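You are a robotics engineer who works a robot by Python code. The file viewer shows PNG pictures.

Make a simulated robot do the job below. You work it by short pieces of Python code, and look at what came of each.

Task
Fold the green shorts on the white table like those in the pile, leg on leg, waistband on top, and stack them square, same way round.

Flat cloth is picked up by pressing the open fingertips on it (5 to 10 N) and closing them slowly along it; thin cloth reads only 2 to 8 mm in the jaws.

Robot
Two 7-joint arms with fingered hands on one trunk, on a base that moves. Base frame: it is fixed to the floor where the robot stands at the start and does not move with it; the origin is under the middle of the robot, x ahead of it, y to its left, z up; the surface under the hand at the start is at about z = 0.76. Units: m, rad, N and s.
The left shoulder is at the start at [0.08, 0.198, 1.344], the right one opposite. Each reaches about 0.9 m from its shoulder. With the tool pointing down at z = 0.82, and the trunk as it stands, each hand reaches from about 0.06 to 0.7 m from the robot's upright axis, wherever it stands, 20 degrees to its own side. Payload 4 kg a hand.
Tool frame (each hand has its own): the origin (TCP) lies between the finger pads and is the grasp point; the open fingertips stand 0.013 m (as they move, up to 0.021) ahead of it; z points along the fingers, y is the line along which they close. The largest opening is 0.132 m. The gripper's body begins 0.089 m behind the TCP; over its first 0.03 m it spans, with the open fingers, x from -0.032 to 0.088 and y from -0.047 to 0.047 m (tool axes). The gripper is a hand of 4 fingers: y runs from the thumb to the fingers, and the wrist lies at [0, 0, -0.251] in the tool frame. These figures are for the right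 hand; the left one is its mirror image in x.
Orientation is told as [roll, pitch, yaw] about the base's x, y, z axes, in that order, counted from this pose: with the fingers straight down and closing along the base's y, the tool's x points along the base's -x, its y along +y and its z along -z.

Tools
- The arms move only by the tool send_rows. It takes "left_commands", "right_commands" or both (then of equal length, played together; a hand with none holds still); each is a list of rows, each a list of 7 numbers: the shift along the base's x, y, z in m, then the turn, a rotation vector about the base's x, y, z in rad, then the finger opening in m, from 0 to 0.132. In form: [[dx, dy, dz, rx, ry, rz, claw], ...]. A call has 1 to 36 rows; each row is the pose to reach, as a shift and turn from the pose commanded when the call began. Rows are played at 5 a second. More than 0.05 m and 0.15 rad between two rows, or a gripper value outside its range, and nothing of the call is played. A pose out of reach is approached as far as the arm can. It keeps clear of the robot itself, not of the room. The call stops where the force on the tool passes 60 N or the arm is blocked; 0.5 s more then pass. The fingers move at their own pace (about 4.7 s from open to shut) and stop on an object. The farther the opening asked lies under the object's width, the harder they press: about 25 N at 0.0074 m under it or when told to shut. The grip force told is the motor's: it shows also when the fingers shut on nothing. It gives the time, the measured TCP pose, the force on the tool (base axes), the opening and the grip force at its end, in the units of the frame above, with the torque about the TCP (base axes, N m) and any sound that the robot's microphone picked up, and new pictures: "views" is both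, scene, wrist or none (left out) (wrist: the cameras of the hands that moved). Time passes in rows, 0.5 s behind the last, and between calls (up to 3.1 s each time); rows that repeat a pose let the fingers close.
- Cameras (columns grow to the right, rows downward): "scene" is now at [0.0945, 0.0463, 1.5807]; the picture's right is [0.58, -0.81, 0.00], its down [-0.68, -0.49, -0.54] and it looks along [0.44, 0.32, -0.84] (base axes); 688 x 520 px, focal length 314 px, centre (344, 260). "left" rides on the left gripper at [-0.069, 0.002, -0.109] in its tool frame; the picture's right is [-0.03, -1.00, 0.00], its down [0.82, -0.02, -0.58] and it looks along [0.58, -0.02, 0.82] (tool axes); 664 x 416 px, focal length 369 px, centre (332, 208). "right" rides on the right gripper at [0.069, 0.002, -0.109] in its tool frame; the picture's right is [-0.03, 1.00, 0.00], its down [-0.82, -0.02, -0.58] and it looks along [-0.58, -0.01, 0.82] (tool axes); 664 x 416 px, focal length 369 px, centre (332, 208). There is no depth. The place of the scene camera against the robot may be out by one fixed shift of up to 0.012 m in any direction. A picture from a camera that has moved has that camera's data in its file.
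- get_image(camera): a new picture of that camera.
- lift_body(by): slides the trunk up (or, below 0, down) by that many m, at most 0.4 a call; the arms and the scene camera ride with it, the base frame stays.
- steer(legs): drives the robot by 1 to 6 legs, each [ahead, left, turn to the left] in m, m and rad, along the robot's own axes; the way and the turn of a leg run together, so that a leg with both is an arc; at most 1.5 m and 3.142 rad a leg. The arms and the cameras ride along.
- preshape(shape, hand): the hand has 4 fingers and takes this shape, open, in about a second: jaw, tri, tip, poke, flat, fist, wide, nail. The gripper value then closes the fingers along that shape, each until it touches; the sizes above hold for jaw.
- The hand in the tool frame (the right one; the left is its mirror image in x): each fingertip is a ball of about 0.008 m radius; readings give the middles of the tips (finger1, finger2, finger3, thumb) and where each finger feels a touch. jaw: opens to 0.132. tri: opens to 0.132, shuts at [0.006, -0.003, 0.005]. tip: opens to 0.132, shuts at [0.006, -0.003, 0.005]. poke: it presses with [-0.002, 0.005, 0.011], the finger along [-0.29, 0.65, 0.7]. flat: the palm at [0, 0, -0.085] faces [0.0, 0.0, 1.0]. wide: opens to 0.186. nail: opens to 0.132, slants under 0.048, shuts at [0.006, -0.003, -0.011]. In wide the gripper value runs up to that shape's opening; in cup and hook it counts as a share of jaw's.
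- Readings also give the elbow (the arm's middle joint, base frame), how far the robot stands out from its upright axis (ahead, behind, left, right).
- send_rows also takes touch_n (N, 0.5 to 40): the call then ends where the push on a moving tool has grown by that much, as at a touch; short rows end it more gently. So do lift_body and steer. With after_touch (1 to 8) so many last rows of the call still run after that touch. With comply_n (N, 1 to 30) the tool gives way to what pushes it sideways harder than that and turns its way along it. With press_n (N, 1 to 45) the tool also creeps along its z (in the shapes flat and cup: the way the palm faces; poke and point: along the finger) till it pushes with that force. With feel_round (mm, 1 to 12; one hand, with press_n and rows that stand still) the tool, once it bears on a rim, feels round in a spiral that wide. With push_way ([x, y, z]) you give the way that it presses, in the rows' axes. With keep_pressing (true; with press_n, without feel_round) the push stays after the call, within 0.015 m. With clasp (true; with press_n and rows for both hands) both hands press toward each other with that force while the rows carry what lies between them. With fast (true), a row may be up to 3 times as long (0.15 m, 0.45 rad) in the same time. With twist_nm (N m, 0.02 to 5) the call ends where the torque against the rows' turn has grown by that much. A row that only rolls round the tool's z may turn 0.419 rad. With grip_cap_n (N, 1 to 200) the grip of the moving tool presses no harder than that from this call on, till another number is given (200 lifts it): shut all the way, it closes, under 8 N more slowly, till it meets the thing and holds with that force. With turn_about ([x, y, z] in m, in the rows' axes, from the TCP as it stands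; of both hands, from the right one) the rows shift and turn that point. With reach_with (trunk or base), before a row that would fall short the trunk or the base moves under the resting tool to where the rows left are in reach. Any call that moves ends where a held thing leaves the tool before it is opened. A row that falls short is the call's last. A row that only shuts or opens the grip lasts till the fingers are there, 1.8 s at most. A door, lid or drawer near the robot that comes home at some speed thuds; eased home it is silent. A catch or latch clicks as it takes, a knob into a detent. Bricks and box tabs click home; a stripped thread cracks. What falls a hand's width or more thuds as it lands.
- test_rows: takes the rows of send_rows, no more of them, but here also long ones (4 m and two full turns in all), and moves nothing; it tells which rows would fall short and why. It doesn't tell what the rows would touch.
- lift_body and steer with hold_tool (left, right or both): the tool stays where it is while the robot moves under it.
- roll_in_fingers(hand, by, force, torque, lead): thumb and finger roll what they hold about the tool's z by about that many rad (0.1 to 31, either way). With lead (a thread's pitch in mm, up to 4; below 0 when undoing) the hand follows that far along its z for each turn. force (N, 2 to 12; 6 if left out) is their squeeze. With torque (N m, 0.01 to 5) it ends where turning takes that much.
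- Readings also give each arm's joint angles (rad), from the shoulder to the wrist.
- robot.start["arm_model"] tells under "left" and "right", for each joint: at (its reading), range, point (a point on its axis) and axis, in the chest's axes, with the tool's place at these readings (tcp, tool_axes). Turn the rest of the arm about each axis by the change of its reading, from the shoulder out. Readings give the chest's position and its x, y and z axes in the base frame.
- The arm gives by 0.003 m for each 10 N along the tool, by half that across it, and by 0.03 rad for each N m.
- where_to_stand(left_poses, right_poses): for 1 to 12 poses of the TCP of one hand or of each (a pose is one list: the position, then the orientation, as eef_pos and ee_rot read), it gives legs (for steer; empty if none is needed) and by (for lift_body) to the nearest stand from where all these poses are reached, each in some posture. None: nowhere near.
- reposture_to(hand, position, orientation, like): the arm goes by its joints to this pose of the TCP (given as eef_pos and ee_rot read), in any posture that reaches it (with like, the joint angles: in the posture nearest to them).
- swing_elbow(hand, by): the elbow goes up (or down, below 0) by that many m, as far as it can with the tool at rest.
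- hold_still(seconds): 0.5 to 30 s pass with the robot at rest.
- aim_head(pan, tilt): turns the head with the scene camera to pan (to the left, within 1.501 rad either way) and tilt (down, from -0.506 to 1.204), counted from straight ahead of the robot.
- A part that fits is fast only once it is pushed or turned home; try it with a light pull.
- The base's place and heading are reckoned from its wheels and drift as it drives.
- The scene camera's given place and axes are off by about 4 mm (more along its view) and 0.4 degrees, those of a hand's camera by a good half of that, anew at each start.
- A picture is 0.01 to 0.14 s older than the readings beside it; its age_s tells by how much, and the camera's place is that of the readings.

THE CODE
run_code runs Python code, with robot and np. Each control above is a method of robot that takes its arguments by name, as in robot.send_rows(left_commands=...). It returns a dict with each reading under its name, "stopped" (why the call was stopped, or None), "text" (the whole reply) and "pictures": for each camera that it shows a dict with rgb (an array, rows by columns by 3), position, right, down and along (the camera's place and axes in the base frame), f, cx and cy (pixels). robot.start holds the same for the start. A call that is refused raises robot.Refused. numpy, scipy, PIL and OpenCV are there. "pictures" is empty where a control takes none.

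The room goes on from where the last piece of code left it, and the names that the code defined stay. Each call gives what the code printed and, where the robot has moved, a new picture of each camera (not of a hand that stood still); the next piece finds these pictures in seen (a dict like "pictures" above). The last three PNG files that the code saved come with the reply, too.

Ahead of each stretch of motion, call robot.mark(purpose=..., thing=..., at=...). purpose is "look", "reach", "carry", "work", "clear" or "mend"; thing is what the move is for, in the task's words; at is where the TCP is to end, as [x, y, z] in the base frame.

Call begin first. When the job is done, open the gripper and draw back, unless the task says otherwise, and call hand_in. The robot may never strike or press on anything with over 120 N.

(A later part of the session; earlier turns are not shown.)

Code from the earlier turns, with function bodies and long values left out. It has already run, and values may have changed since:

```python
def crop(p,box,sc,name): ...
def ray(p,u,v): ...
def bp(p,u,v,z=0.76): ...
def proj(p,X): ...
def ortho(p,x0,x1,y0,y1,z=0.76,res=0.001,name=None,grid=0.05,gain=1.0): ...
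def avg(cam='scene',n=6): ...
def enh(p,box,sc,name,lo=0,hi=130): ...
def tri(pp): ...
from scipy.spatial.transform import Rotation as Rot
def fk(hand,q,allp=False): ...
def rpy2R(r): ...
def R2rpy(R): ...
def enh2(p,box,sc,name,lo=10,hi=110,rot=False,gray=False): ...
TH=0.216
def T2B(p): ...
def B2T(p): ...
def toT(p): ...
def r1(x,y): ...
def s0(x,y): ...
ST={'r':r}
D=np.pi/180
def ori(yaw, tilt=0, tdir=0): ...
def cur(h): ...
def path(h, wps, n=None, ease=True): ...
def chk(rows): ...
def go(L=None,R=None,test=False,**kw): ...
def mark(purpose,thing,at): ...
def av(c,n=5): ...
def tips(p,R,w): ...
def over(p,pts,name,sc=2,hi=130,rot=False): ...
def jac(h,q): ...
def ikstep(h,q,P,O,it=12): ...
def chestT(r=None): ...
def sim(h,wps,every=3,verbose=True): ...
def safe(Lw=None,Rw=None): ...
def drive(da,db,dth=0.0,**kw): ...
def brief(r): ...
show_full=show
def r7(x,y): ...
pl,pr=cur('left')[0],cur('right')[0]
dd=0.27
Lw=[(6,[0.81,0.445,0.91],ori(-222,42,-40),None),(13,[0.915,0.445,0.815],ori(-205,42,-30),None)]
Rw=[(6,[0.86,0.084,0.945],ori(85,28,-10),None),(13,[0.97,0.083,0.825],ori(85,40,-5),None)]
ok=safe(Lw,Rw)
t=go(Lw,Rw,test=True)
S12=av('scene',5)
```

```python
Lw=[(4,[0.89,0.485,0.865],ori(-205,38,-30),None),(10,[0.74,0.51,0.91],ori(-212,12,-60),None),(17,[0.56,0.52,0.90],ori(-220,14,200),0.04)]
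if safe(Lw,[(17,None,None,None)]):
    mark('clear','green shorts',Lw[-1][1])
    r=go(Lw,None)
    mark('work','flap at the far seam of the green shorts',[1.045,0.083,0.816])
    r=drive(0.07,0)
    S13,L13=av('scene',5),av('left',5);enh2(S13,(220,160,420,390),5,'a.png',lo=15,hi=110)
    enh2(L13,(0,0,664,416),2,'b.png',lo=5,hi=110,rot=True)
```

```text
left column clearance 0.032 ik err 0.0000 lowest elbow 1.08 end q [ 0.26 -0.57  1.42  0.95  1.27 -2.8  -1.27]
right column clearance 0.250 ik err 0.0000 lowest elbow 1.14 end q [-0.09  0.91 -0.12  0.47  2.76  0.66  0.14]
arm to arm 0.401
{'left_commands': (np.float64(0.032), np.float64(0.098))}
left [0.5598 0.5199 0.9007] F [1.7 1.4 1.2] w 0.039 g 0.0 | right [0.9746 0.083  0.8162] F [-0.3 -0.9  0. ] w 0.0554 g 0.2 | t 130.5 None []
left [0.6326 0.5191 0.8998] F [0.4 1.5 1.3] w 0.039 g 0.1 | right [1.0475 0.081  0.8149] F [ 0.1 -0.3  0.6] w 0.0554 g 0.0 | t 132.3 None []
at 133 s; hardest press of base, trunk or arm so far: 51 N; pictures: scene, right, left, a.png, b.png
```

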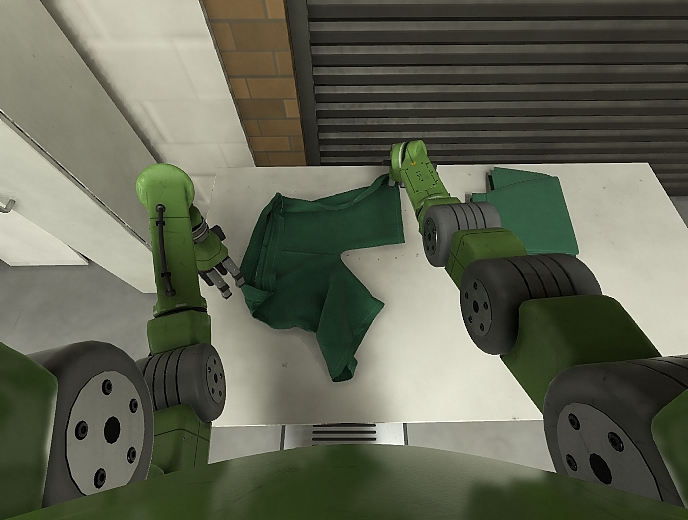

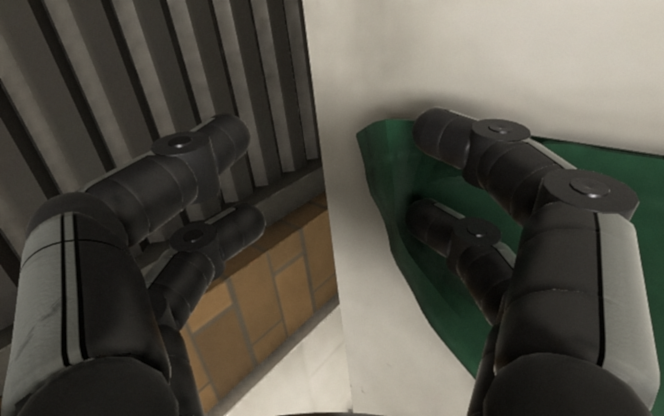

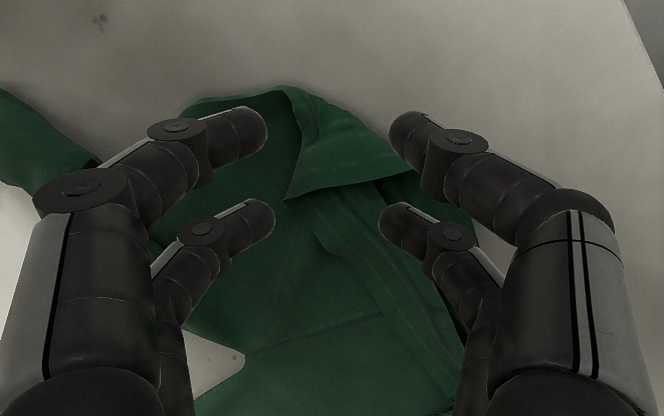

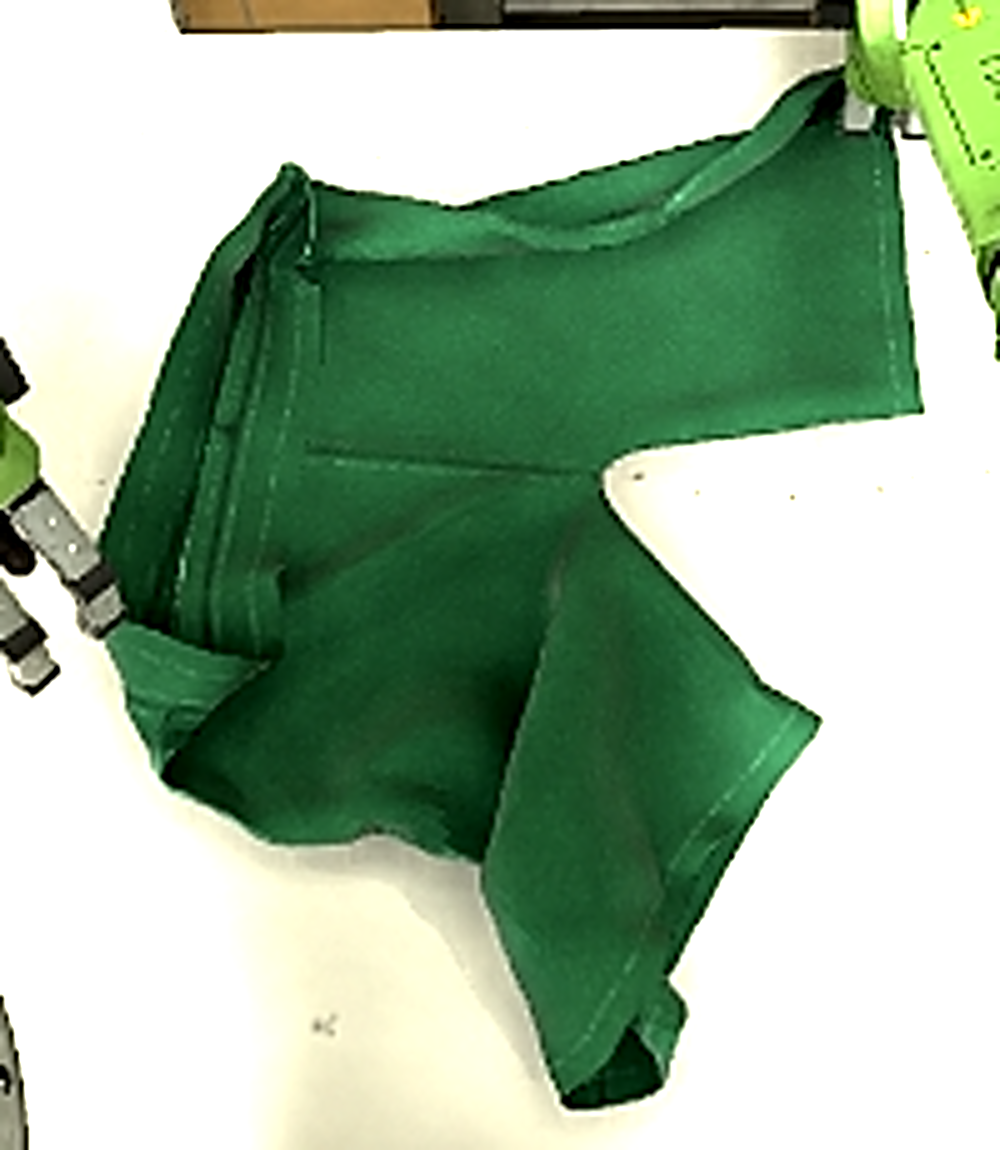

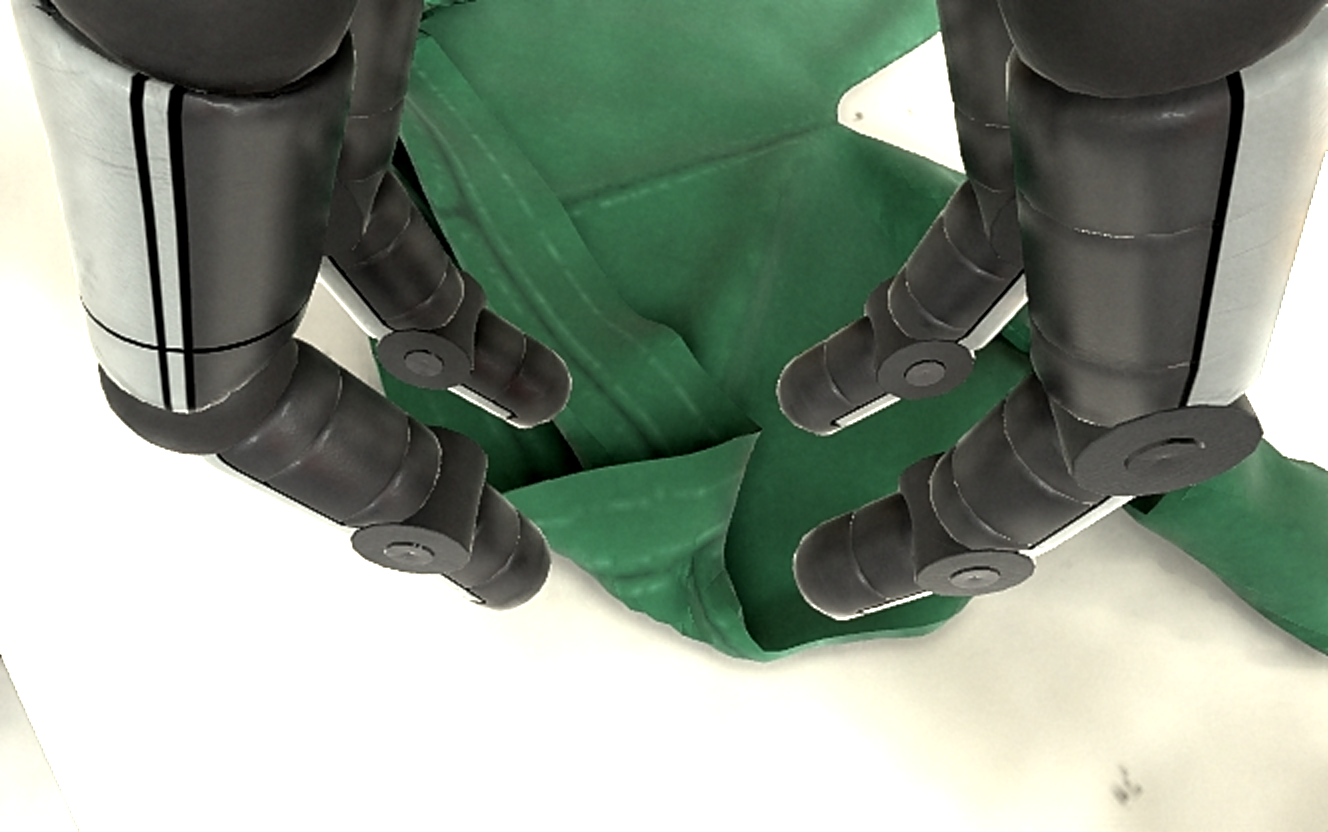

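```python
R13=av('right',5)
ortho(S13,0.80,1.12,0.0,0.6,z=0.775,res=0.0005,name='c.png',gain=2.5)
enh2(R13,(300,80,664,416),3,'b.png',lo=5,hi=110,rot=True)
print('W2 tip',tri([(L13,664-755/2,416-432/2),(S13,220+270/5-.5,160+662/5-.5)]))
print('W2 root',tri([(L13,664-765/2,416-655/2),(S13,220+165/5-.5,160+780/5-.5)]))
print('kink',tri([(L13,664-668/2,416-328/2),(S13,220+280/5-.5,160+570/5-.5)]))
print('crotch',tri([(L13,664-838/2,416-118/2),(S13,220+603/5-.5,160+475/5-.5)]))
print([ (cur('right')[0]+cur('right')[1]@np.array(t)).round(3) for t in ST['r']['right_fingertips']])
```

```text
W2 tip (array([0.65102192, 0.43334607, 0.78853474]), [array([1.2, 3.4]), array([-0.2,  1. ])])
W2 root (array([0.58932108, 0.48164083, 0.7874078 ]), [array([0.5, 3. ]), array([-0.4,  0.6])])
kink (array([0.70438712, 0.43262036, 0.78634081]), [array([1.8, 3.6]), array([-0. ,  1.1])])
crotch (array([0.77176166, 0.25733694, 0.76687064]), [array([0.9, 1.9]), array([0.1, 0.7])])
[array([1.022, 0.065, 0.789]), array([1.025, 0.101, 0.787]), array([1.079, 0.097, 0.833]), array([1.077, 0.06 , 0.834])]
at 133 s; hardest press of base, trunk or arm so far: 51 N; pictures: c.png, b.png
```

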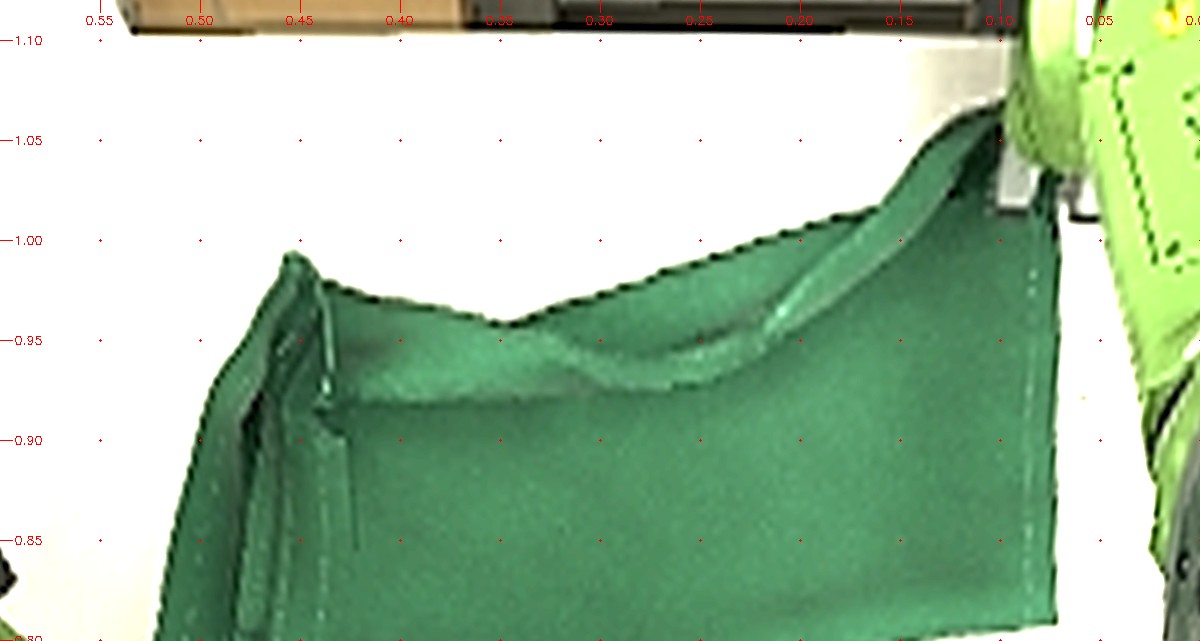

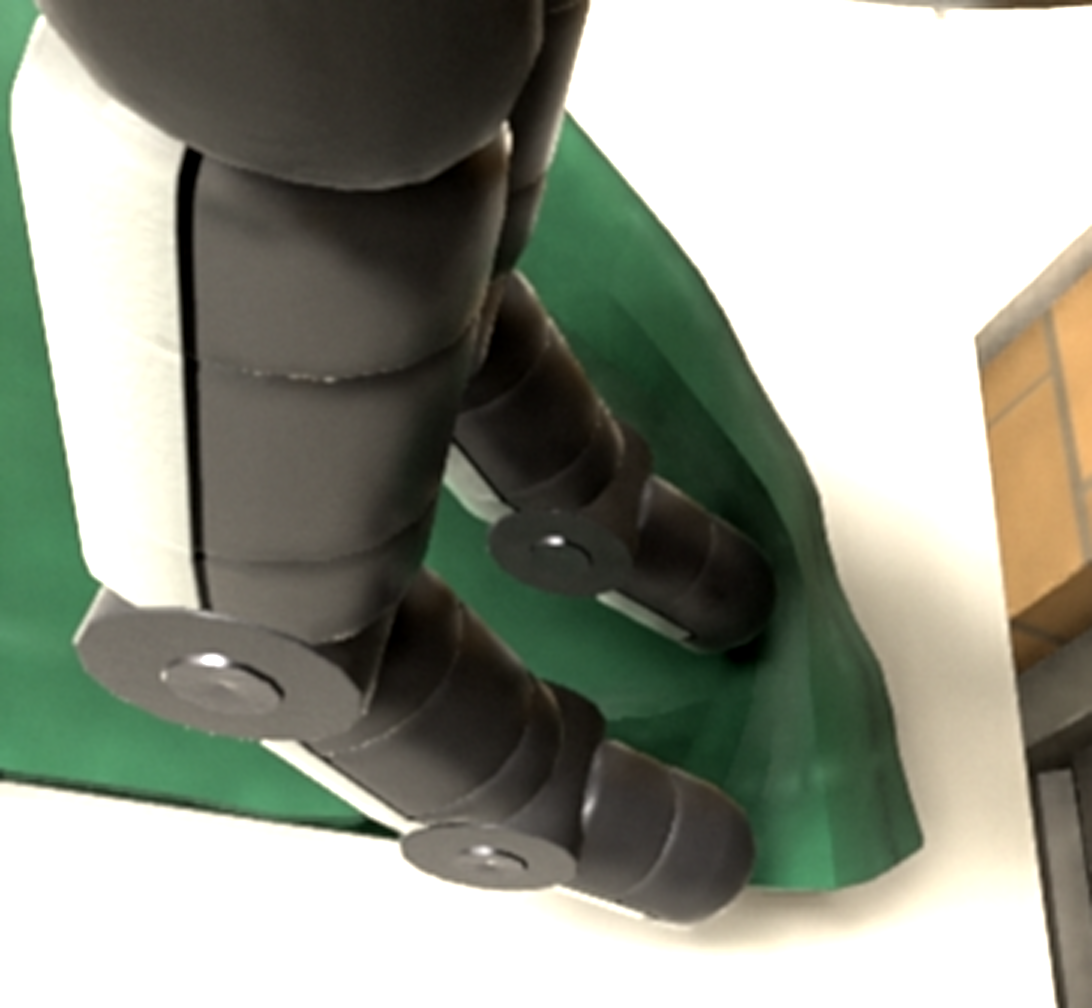

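```python
def simbase(a,b,hd,hands=('left','right'),n=12):
    c0,Rc0=chestT();h0=np.arctan2(Rc0[1,0],Rc0[0,0])
    for h in hands:
        P,O,_=cur(h);q=ST['r'][h+'_joint angles'];cl=9;em=0
        for s_ in np.linspace(0,1,n):
            c=c0+(np.array([a,b,c0[2]])-c0)*s_;Rc=Rot.from_euler('z',h0+(hd*D-h0)*s_).as_matrix()
            q,e,pt=ikstep(h,q,Rc.T@(P-c),Rc.T@O);cl=min(cl,max(pt[2][0]+0.04,abs(pt[2][1])-0.24));em=max(em,e)
        print(h,q.round(2),'clear %.3f err %.4f'%(cl,em))
def base():
    x,y,h=ST['r']['robot x, y, heading'];p=B2T([x,y,0]);return p[0],p[1],(h-TH)/D
def driveto(a,b,hd,**kw):
    a0,b0,h0=base();r=drive(a-a0,b-b0,hd-h0,**kw);print(np.round(base(),3));return r
print(base());simbase(0.25,0.16,42)
mark('reach','far seam and waist corners of the green shorts',cur('right')[0])
r=driveto(0.25,0.16,42,hold_tool='both')
r=robot.aim_head(pan=-0.35,tilt=1.08);ST['r']=r;show_full(r)
```

```text
(np.float64(0.24973953036174618), np.float64(0.24885756362765923), -0.6302535746439061)
left [-0.39  0.42  0.75  0.5   0.97 -2.48 -1.64] clear 0.026 err 0.0000
right [ 0.66  0.21  0.24  1.15  2.71  1.07 -0.08] clear 0.146 err 0.0000
left [0.6333 0.5178 0.9004] F [0.  2.  0.2] w 0.039 g 0.0 | right [1.0467 0.0794 0.8164] F [ 0.8  0.7 -0.2] w 0.0554 g 0.0 | t 139.6 None []
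[ 0.249  0.165 41.941]
t 140.8 stopped None
left [0.6331 0.5179 0.9002] z [-0.23 -0.08 -0.97] y [-0.62 -0.76  0.21] F [0.  2.  0.2] w 0.039 g 0.1 q [-0.401, 0.37, 0.819, 0.496, 0.981, -2.494, -1.614]
right [1.0466 0.0796 0.8165] z [ 0.64 -0.06 -0.77] y [-0.76  0.07 -0.64] F [ 0.8  0.7 -0.4] w 0.0554 g 0.0 q [0.675, 0.194, 0.229, 1.204, 2.726, 1.1, -0.117]
chest [0.255 0.163 1.333] head [0.2081, 0.2149, 0.948]
  > hardest press of base, trunk or arm so far: 51 N
  > stops so far: 1
at 141 s; hardest press of base, trunk or arm so far: 51 N; pictures: scene
```

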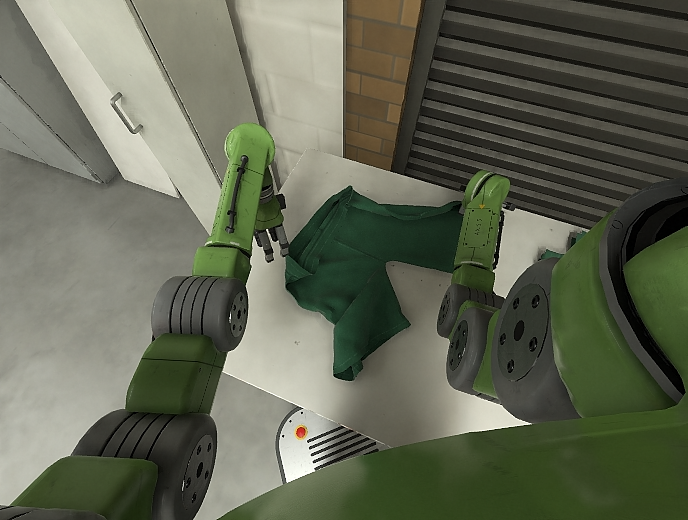

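```python
def tcp_for(tip,R,w,side=1,x=0): return np.array(tip)-R@np.array([x,side*(w/2+0.008),0.005])
w=0.06
def wp(n,tip,R): return (n,tcp_for(tip,R,w),R,w)
Rw=[wp(3,[1.028,0.088,0.803],ori(90,32,0)),wp(6,[1.052,0.098,0.796],ori(95,22,0)),wp(9,[1.052,0.112,0.779],ori(100,14,5)),wp(14,[1.03,0.18,0.781],ori(104,14,10)),wp(20,[1.005,0.26,0.781],ori(104,14,15))]
if safe([(20,None,None,None)],Rw):
    mark('work','flap at the far seam of the green shorts',Rw[-1][1])
    r=go(None,Rw)
    S14=av('scene',4);ortho(S14,0.4,1.12,0.0,0.62,z=0.775,res=0.0006,name='c.png',gain=2.3)
```

```text
left column clearance 0.175 ik err 0.0000 lowest elbow 1.15 end q [-0.4   0.37  0.81  0.5   0.98 -2.49 -1.62]
right column clearance 0.147 ik err 0.0082 lowest elbow 1.03 end q [ 0.4   0.83  0.02  0.53  2.75  1.33 -0.28]
arm to arm 0.364
at 141 s; hardest press of base, trunk or arm so far: 51 N; pictures: none, as the robot has not moved
```

```python
Rw=[wp(3,[1.028,0.088,0.803],ori(90,34,0)),wp(6,[1.052,0.098,0.796],ori(95,27,0)),wp(9,[1.052,0.112,0.779],ori(100,24,5)),wp(14,[1.03,0.18,0.781],ori(104,21,10)),wp(20,[1.005,0.26,0.781],ori(104,19,15))]
if safe([(20,None,None,None)],Rw):
    mark('work','flap at the far seam of the green shorts',Rw[-1][1])
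    r=go(None,Rw)
    S14=av('scene',4);ortho(S14,0.4,1.12,0.0,0.62,z=0.775,res=0.0006,name='c.png',gain=2.3)
```

```text
left column clearance 0.175 ik err 0.0000 lowest elbow 1.15 end q [-0.4   0.37  0.81  0.5   0.98 -2.49 -1.62]
right column clearance 0.146 ik err 0.0000 lowest elbow 1.03 end q [ 0.4   0.65  0.11  0.71  2.73  1.35 -0.28]
arm to arm 0.363
{'right_commands': (np.float64(0.017), np.float64(0.054))}
left [0.6331 0.518  0.9002] F [0.1 2.1 0.1] w 0.039 g 0.0 | right [1.0387 0.2699 0.7973] F [ 0.8 -0.8  0. ] w 0.0598 g 0.1 | t 145.9 None []
at 146 s; hardest press of base, trunk or arm so far: 51 N; pictures: scene, right, c.png
```

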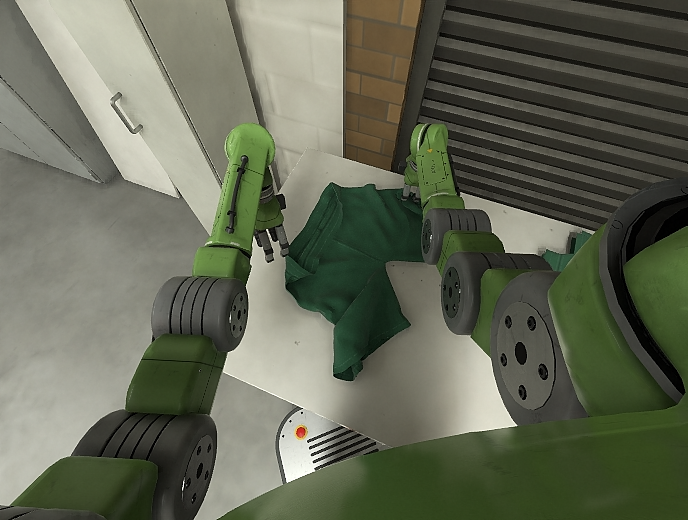

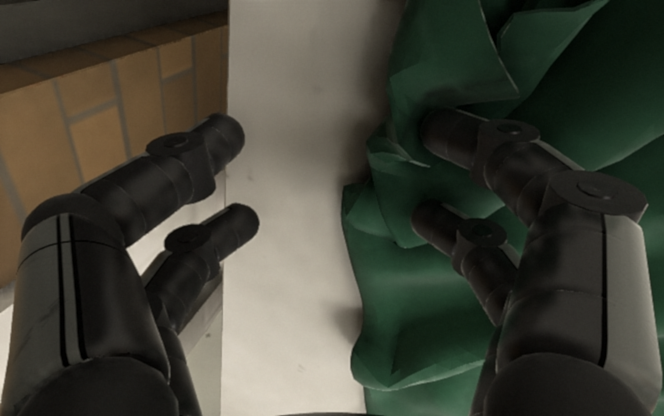

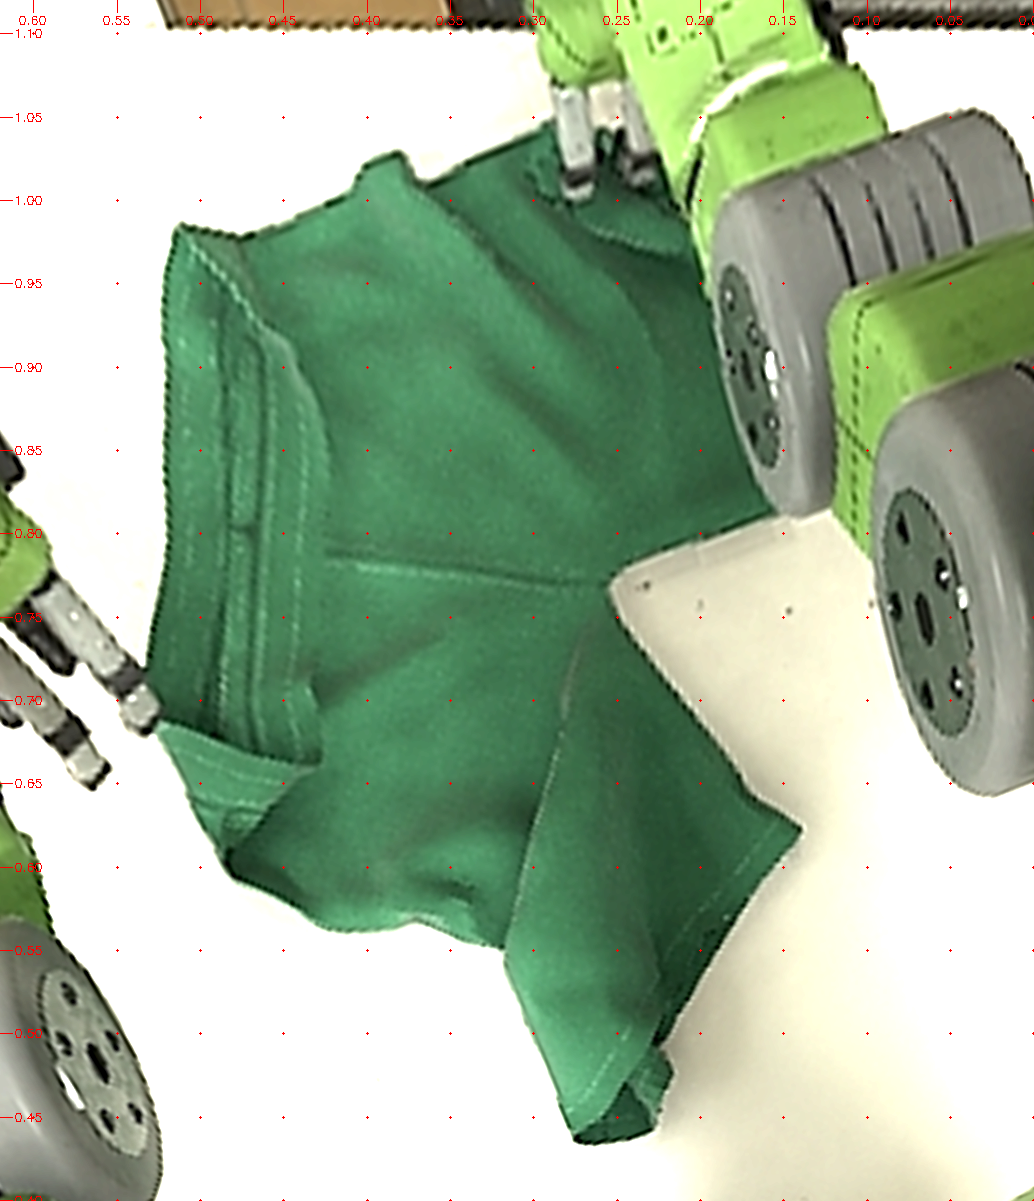

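```python
R14=av('right',6);enh2(R14,(320,0,664,416),3,'b.png',lo=5,hi=100,rot=True)
ortho(R14,0.85,1.1,0.1,0.5,z=0.78,res=0.0004,name='c.png',gain=2.6)
```

```text
at 146 s; hardest press of base, trunk or arm so far: 51 N; pictures: b.png, c.png
```

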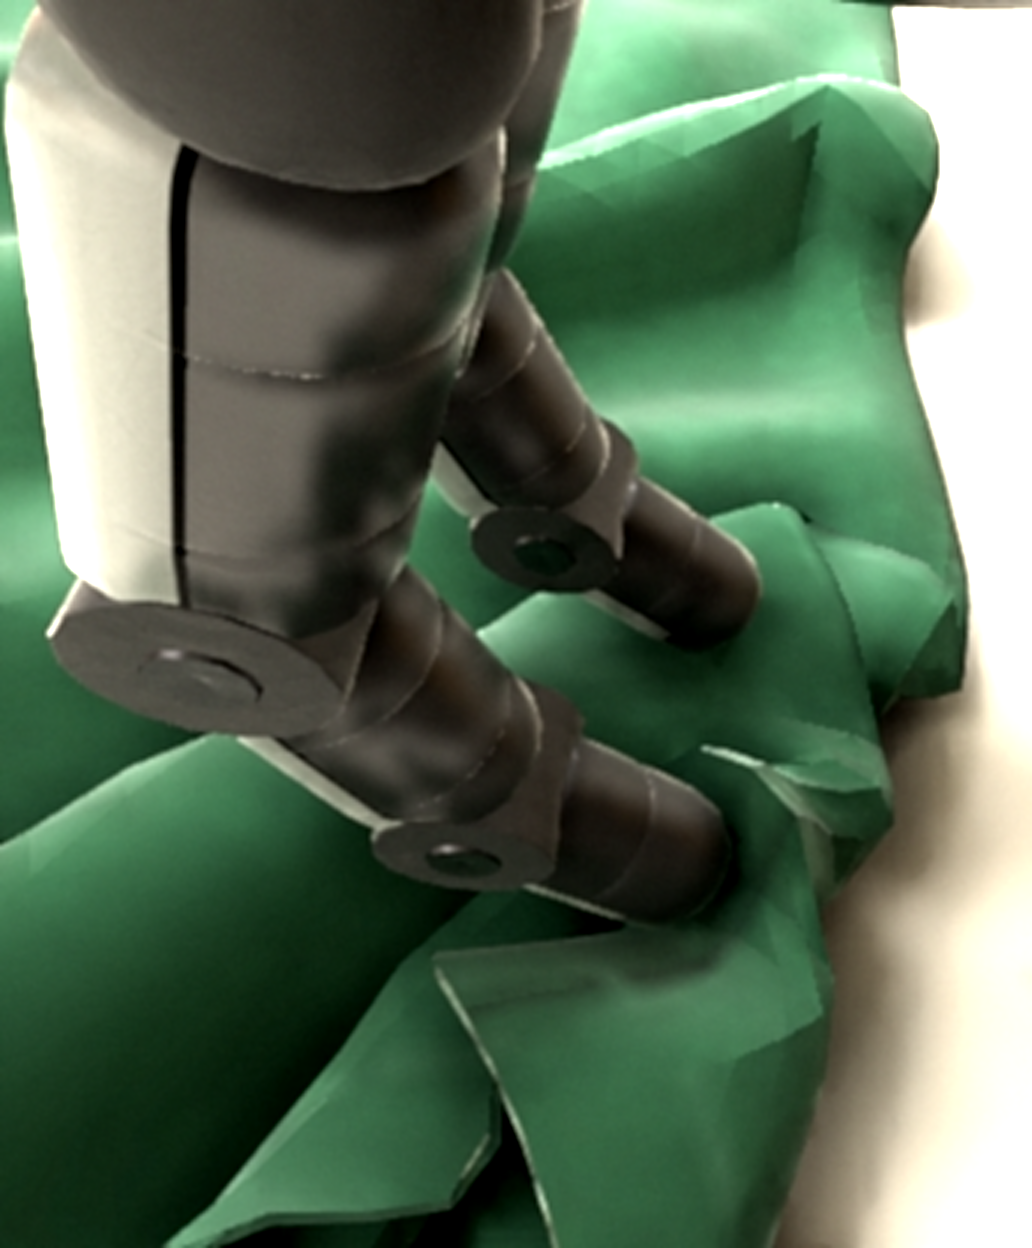

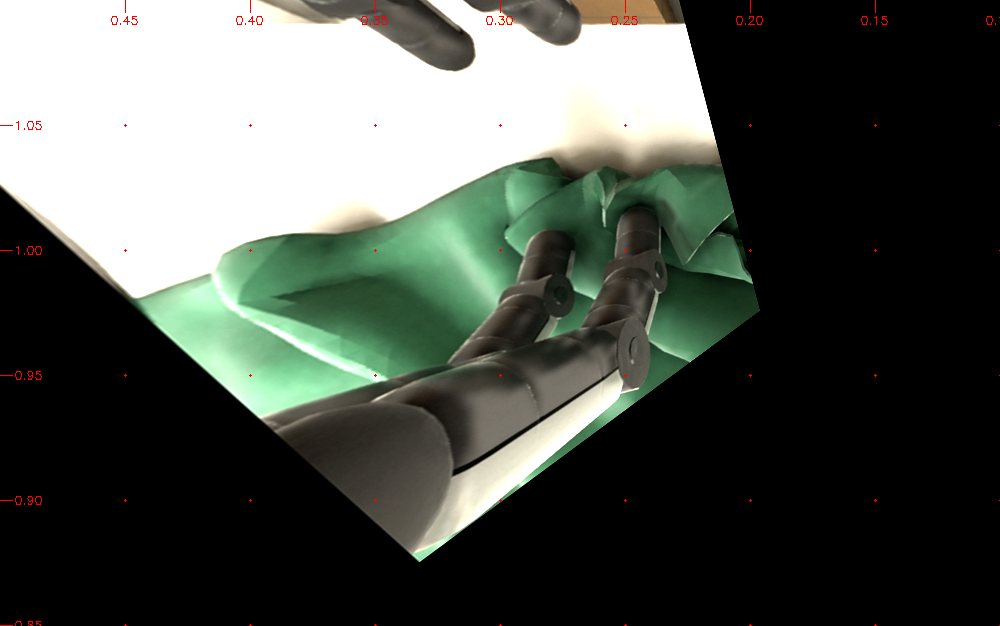

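```python
Rw=[wp(6,[1.027,0.18,0.779],ori(104,21,10)),wp(13,[1.047,0.09,0.777],ori(100,24,5))]
if safe([(13,None,None,None)],Rw):
    mark('mend','bunched hem of the green shorts',Rw[-1][1])
    r=go(None,Rw)
    S14=av('scene',4);ortho(S14,0.4,1.12,0.0,0.62,z=0.775,res=0.0006,name='c.png',gain=2.3)
```

```text
left column clearance 0.175 ik err 0.0000 lowest elbow 1.15 end q [-0.4   0.37  0.81  0.5   0.98 -2.49 -1.62]
right column clearance 0.190 ik err 0.0000 lowest elbow 1.09 end q [ 0.7   0.59  0.13  0.77  2.82  1.25 -0.49]
arm to arm 0.365
{'right_commands': (np.float64(0.017), np.float64(0.016))}
left [0.6331 0.5179 0.9002] F [0.1 2.1 0.1] w 0.039 g 0.1 | right [1.0791 0.0963 0.7967] F [-0.4  1.6 -0.1] w 0.0603 g 0.1 | t 149.5 None []
at 149 s; hardest press of base, trunk or arm so far: 51 N; pictures: scene, right, c.png
```

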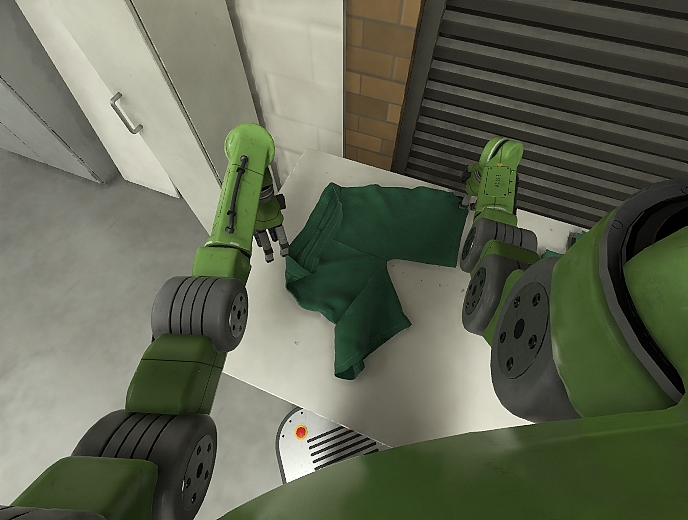

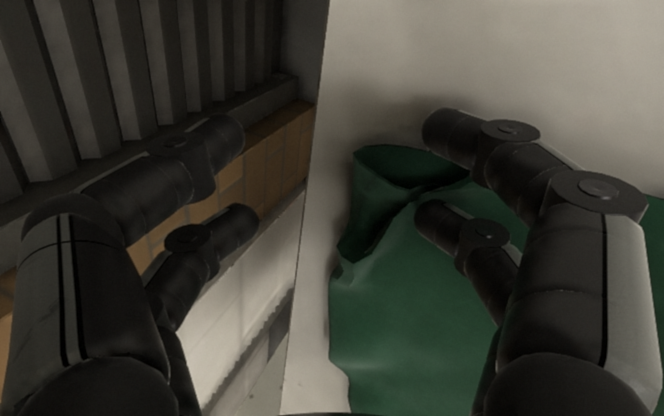

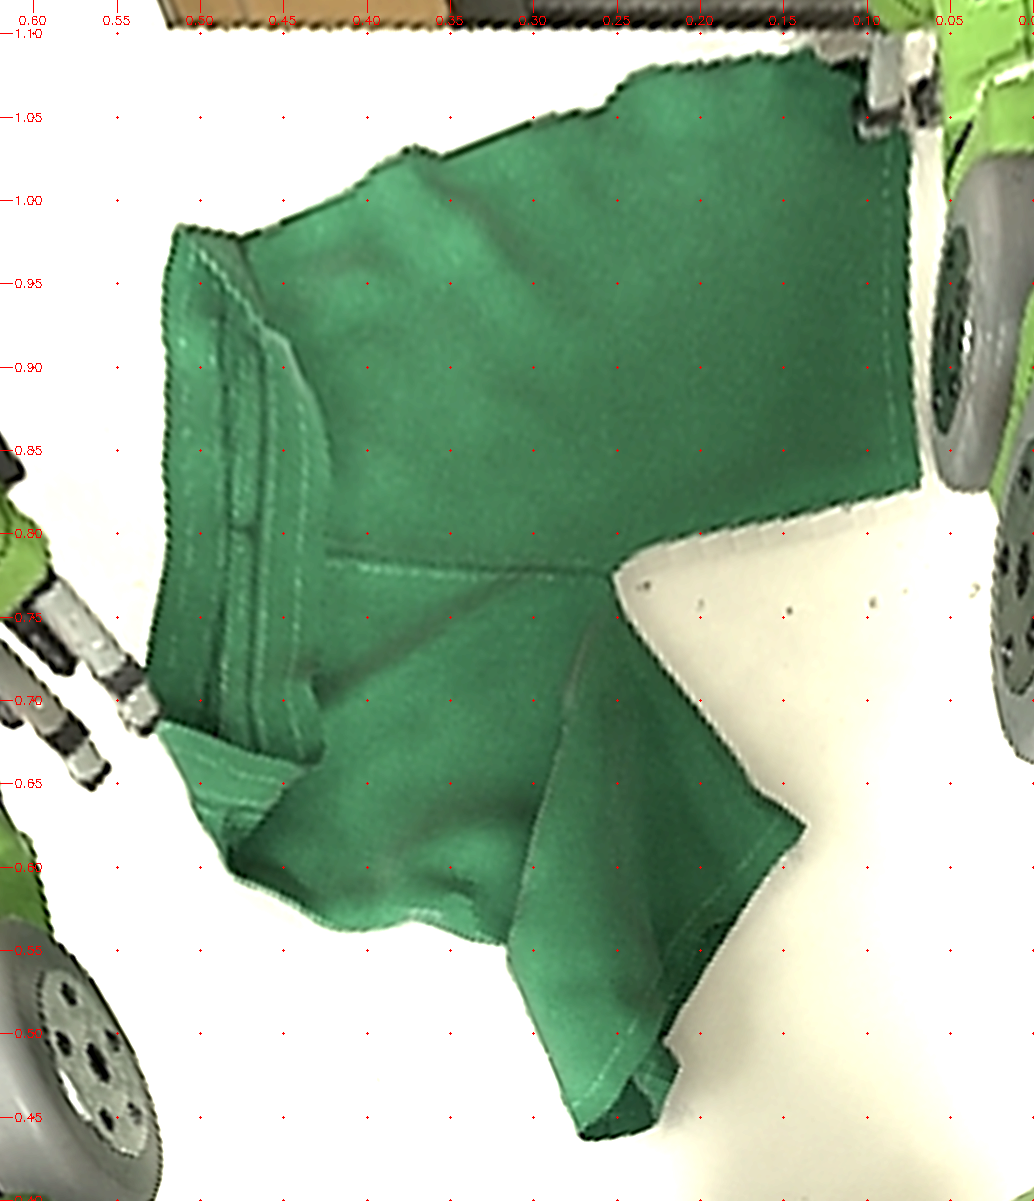

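```python
Rr=ori(100,28,5)
Rw=[wp(3,[1.045,0.10,0.81],Rr),wp(6,[1.066,0.155,0.80],Rr),wp(8,[1.068,0.15,0.779],Rr),wp(13,[1.07,0.06,0.778],Rr),wp(17,[1.04,0.05,0.86],Rr)]
Lw=[(9,[0.615,0.44,0.865],ori(-220,22,50),0.04),(17,[0.612,0.43,0.808],ori(-220,35,50),0.04)]
if safe(Lw,Rw):
    mark('reach','near waistband corner of the green shorts',Lw[-1][1])
    r=go(Lw,Rw)
    S15,L15=av('scene',4),av('left',5)
    over(L15,tips([0.645,0.468,0.798],ori(-220,35,50),0.0),'a.png',hi=100,rot=True)
    ortho(S15,0.4,1.12,0.0,0.62,z=0.775,res=0.0006,name='c.png',gain=2.3)
```

```text
left column clearance 0.080 ik err 0.0000 lowest elbow 1.03 end q [-0.86 -0.34  0.66  1.32 -0.06 -1.57 -1.63]
right column clearance 0.174 ik err 0.0179 lowest elbow 1.06 end q [ 0.78  0.56 -0.04  1.32  2.73  1.61 -0.7 ]
arm to arm 0.289
at 149 s; hardest press of base, trunk or arm so far: 51 N; pictures: none, as the robot has not moved
```

```python
Rr=ori(97,31,-8)
Rw=[wp(3,[1.045,0.10,0.81],Rr),wp(6,[1.066,0.155,0.80],Rr),wp(8,[1.068,0.15,0.779],Rr),wp(13,[1.07,0.06,0.778],Rr),wp(17,[1.03,0.06,0.85],ori(97,28,-15))]
if safe(Lw,Rw):
    mark('reach','near waistband corner of the green shorts',Lw[-1][1])
    r=go(Lw,Rw)
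    S15,L15=av('scene',4),av('left',5)
    over(L15,tips([0.645,0.468,0.798],ori(-220,35,50),0.0),'a.png',hi=100,rot=True)
    ortho(S15,0.4,1.12,0.0,0.62,z=0.775,res=0.0006,name='c.png',gain=2.3)
else: sim('right',Rw,1)
```

```text
left column clearance 0.080 ik err 0.0000 lowest elbow 1.03 end q [-0.86 -0.34  0.66  1.32 -0.06 -1.57 -1.63]
right column clearance 0.164 ik err 0.0000 lowest elbow 1.07 end q [ 0.67  0.36  0.36  1.05  2.53  1.54 -0.51]
arm to arm 0.270
{'left_commands': (np.float64(0.012), np.float64(0.085)), 'right_commands': (np.float64(0.025), np.float64(0.076))}
left [0.6115 0.4312 0.8081] F [ 1.7 -0.2  2.1] w 0.039 g 0.2 | right [1.0615 0.0659 0.8717] F [ 1.1 -0.1 -0.9] w 0.0598 g 0.1 | t 154.0 None []
at 154 s; hardest press of base, trunk or arm so far: 51 N; pictures: scene, right, left, a.png, c.png
```

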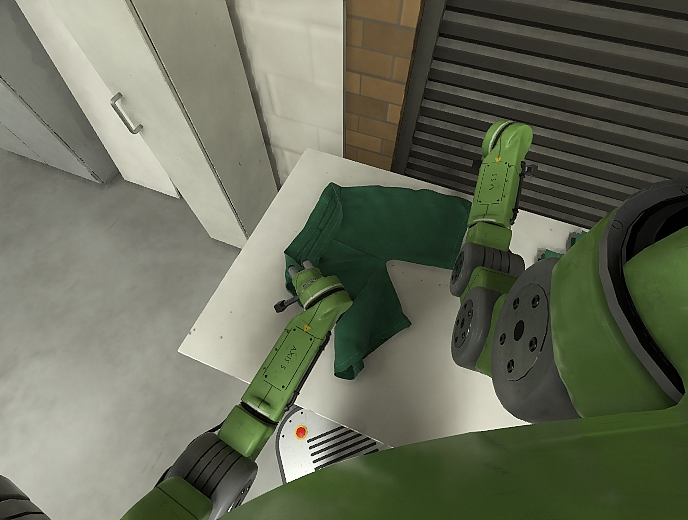

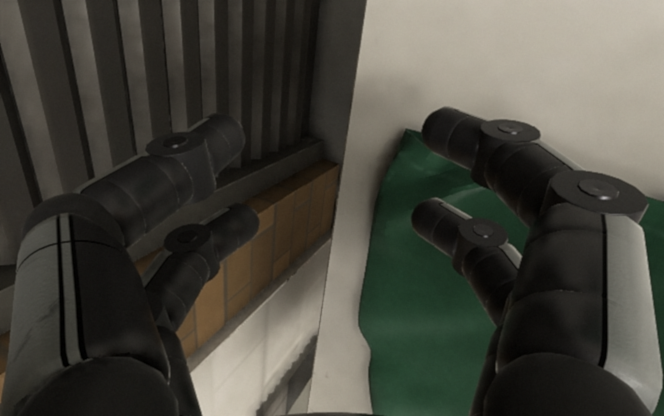

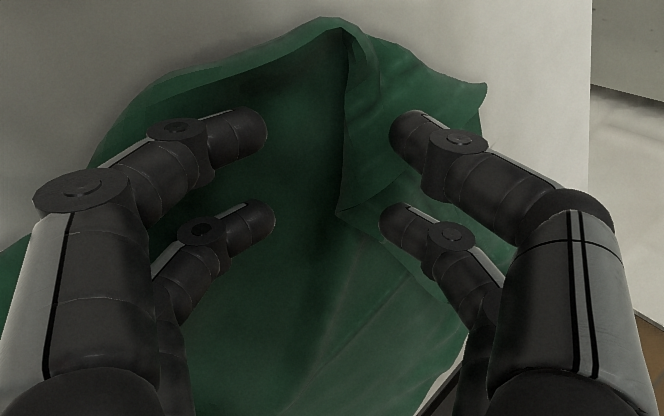

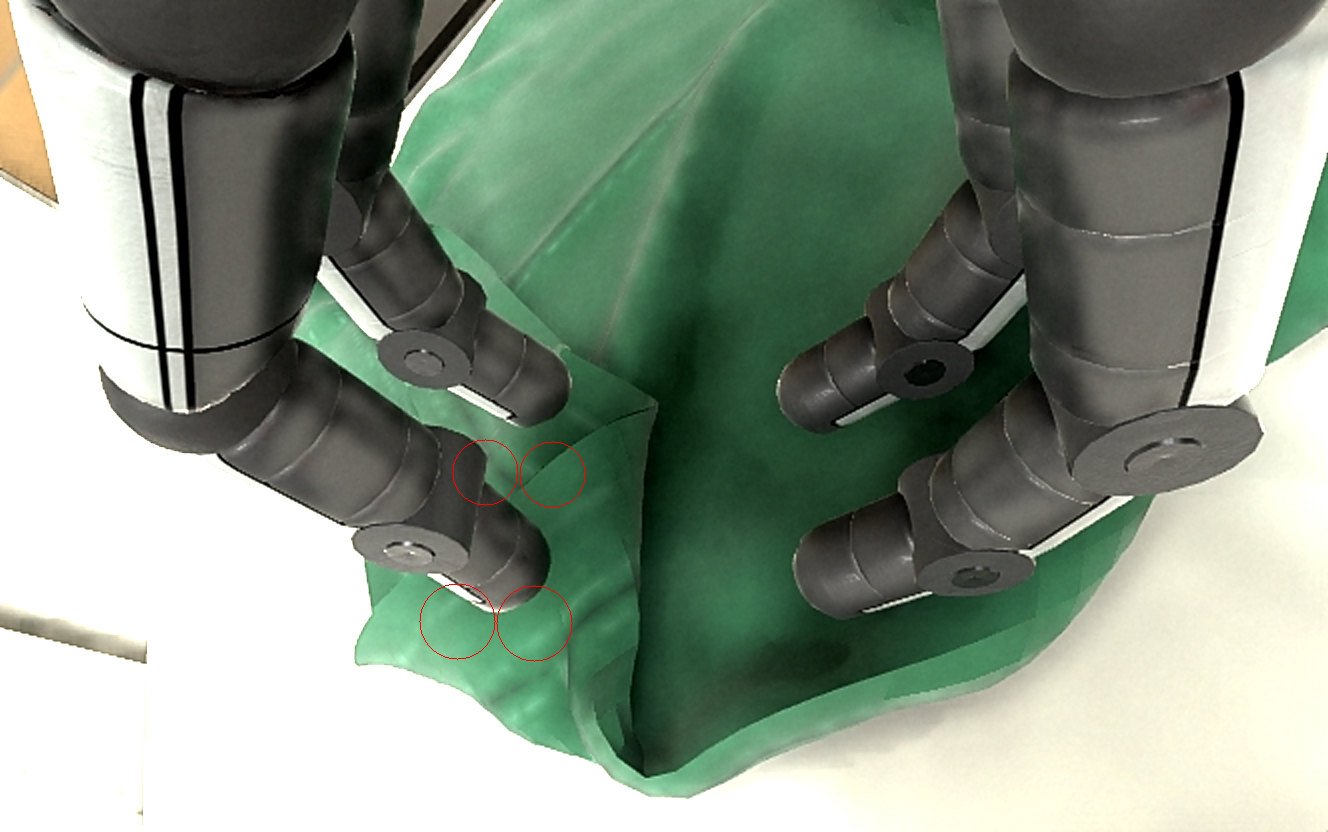

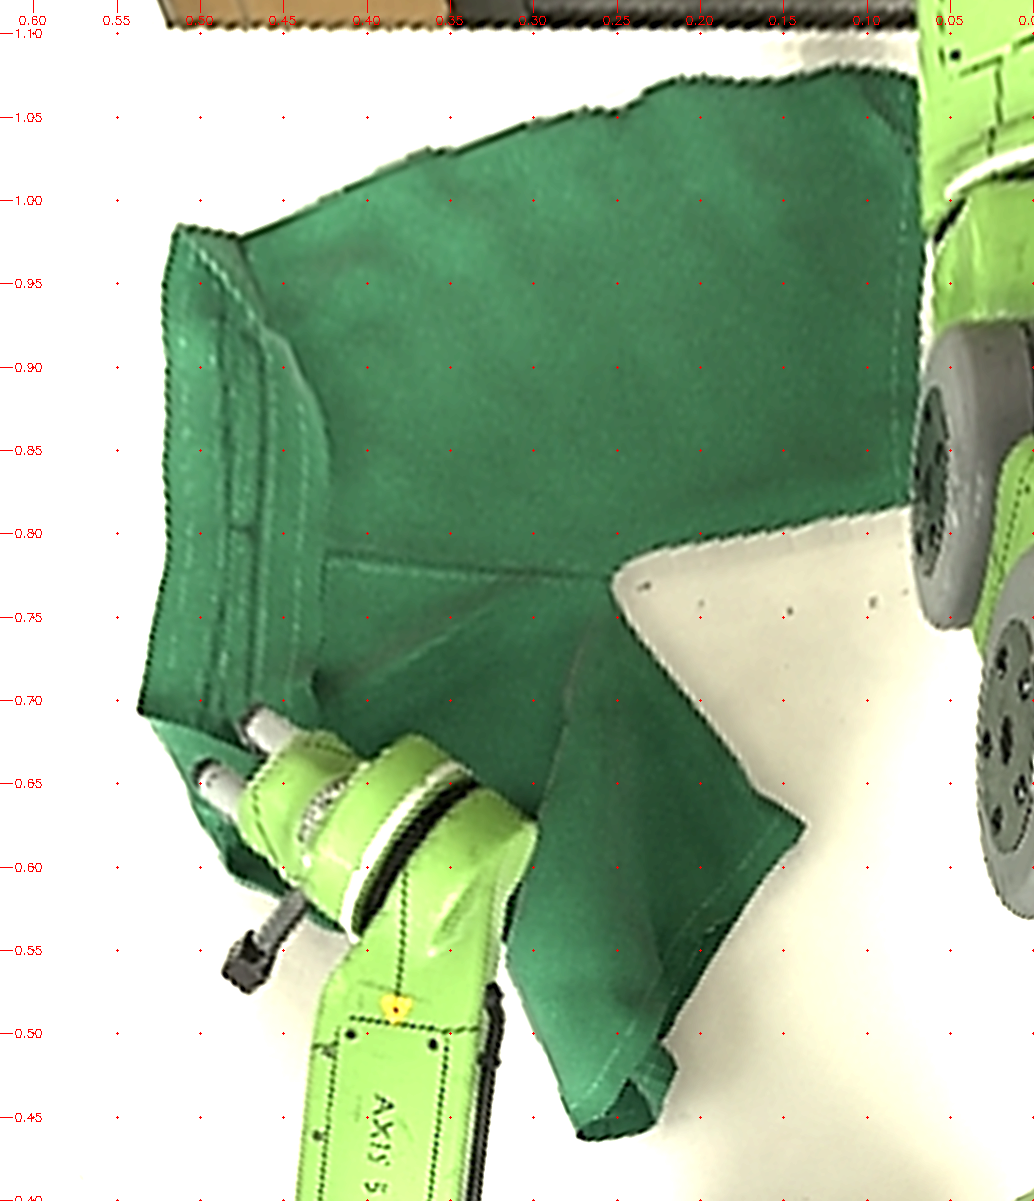

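```python
print(tri([(L15,336.5,213.5),(L13,664-755/2,416-432/2)]))
Rl=ori(-220,35,50);dv=np.array([np.cos(50*D),np.sin(50*D),0]);E=np.array([0.631,0.448,0])
def lw(n,s_,z,w): return (n,tcp_for(E+dv*s_+[0,0,z],Rl,w),Rl,w)
Lw=[lw(2,-0.025,0.779,0.04),lw(6,0.012,0.778,0.04),lw(13,0.018,0.784,0.0),lw(15,0.018,0.784,0.0)]
print([np.round(x[1],3) for x in Lw])
if safe(Lw,[(15,None,None,None)]):
    mark('reach','near waistband corner of the green shorts',Lw[-1][1])
    r=go(Lw,None,grip_cap_n=15)
    L16=av('left',3);enh2(L16,(0,0,664,416),2,'a.png',lo=5,hi=100,rot=True)
```

```text
(array([0.65121266, 0.42736564, 0.78129337]), [array([-0.3, -5.3]), array([-1.4,  3.1])])
[array([0.628, 0.444, 0.799]), array([0.652, 0.473, 0.798]), array([0.645, 0.465, 0.793]), array([0.645, 0.465, 0.793])]
left column clearance 0.084 ik err 0.0000 lowest elbow 1.03 end q [-0.75 -0.21  0.61  1.18 -0.08 -1.45 -1.75]
right column clearance 0.164 ik err 0.0000 lowest elbow 1.07 end q [ 0.67  0.35  0.36  1.04  2.54  1.53 -0.5 ]
arm to arm 0.276
{'left_commands': (np.float64(0.013), np.float64(0.002))}
left [0.6447 0.4643 0.7926] F [0.2 2.5 2.5] w 0.0094 g 14.3 | right [1.0614 0.0664 0.8715] F [ 0.9  0.2 -0.7] w 0.0598 g 0.1 | t 157.7 None []
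at 158 s; hardest press of base, trunk or arm so far: 51 N; pictures: scene, left, a.png
```

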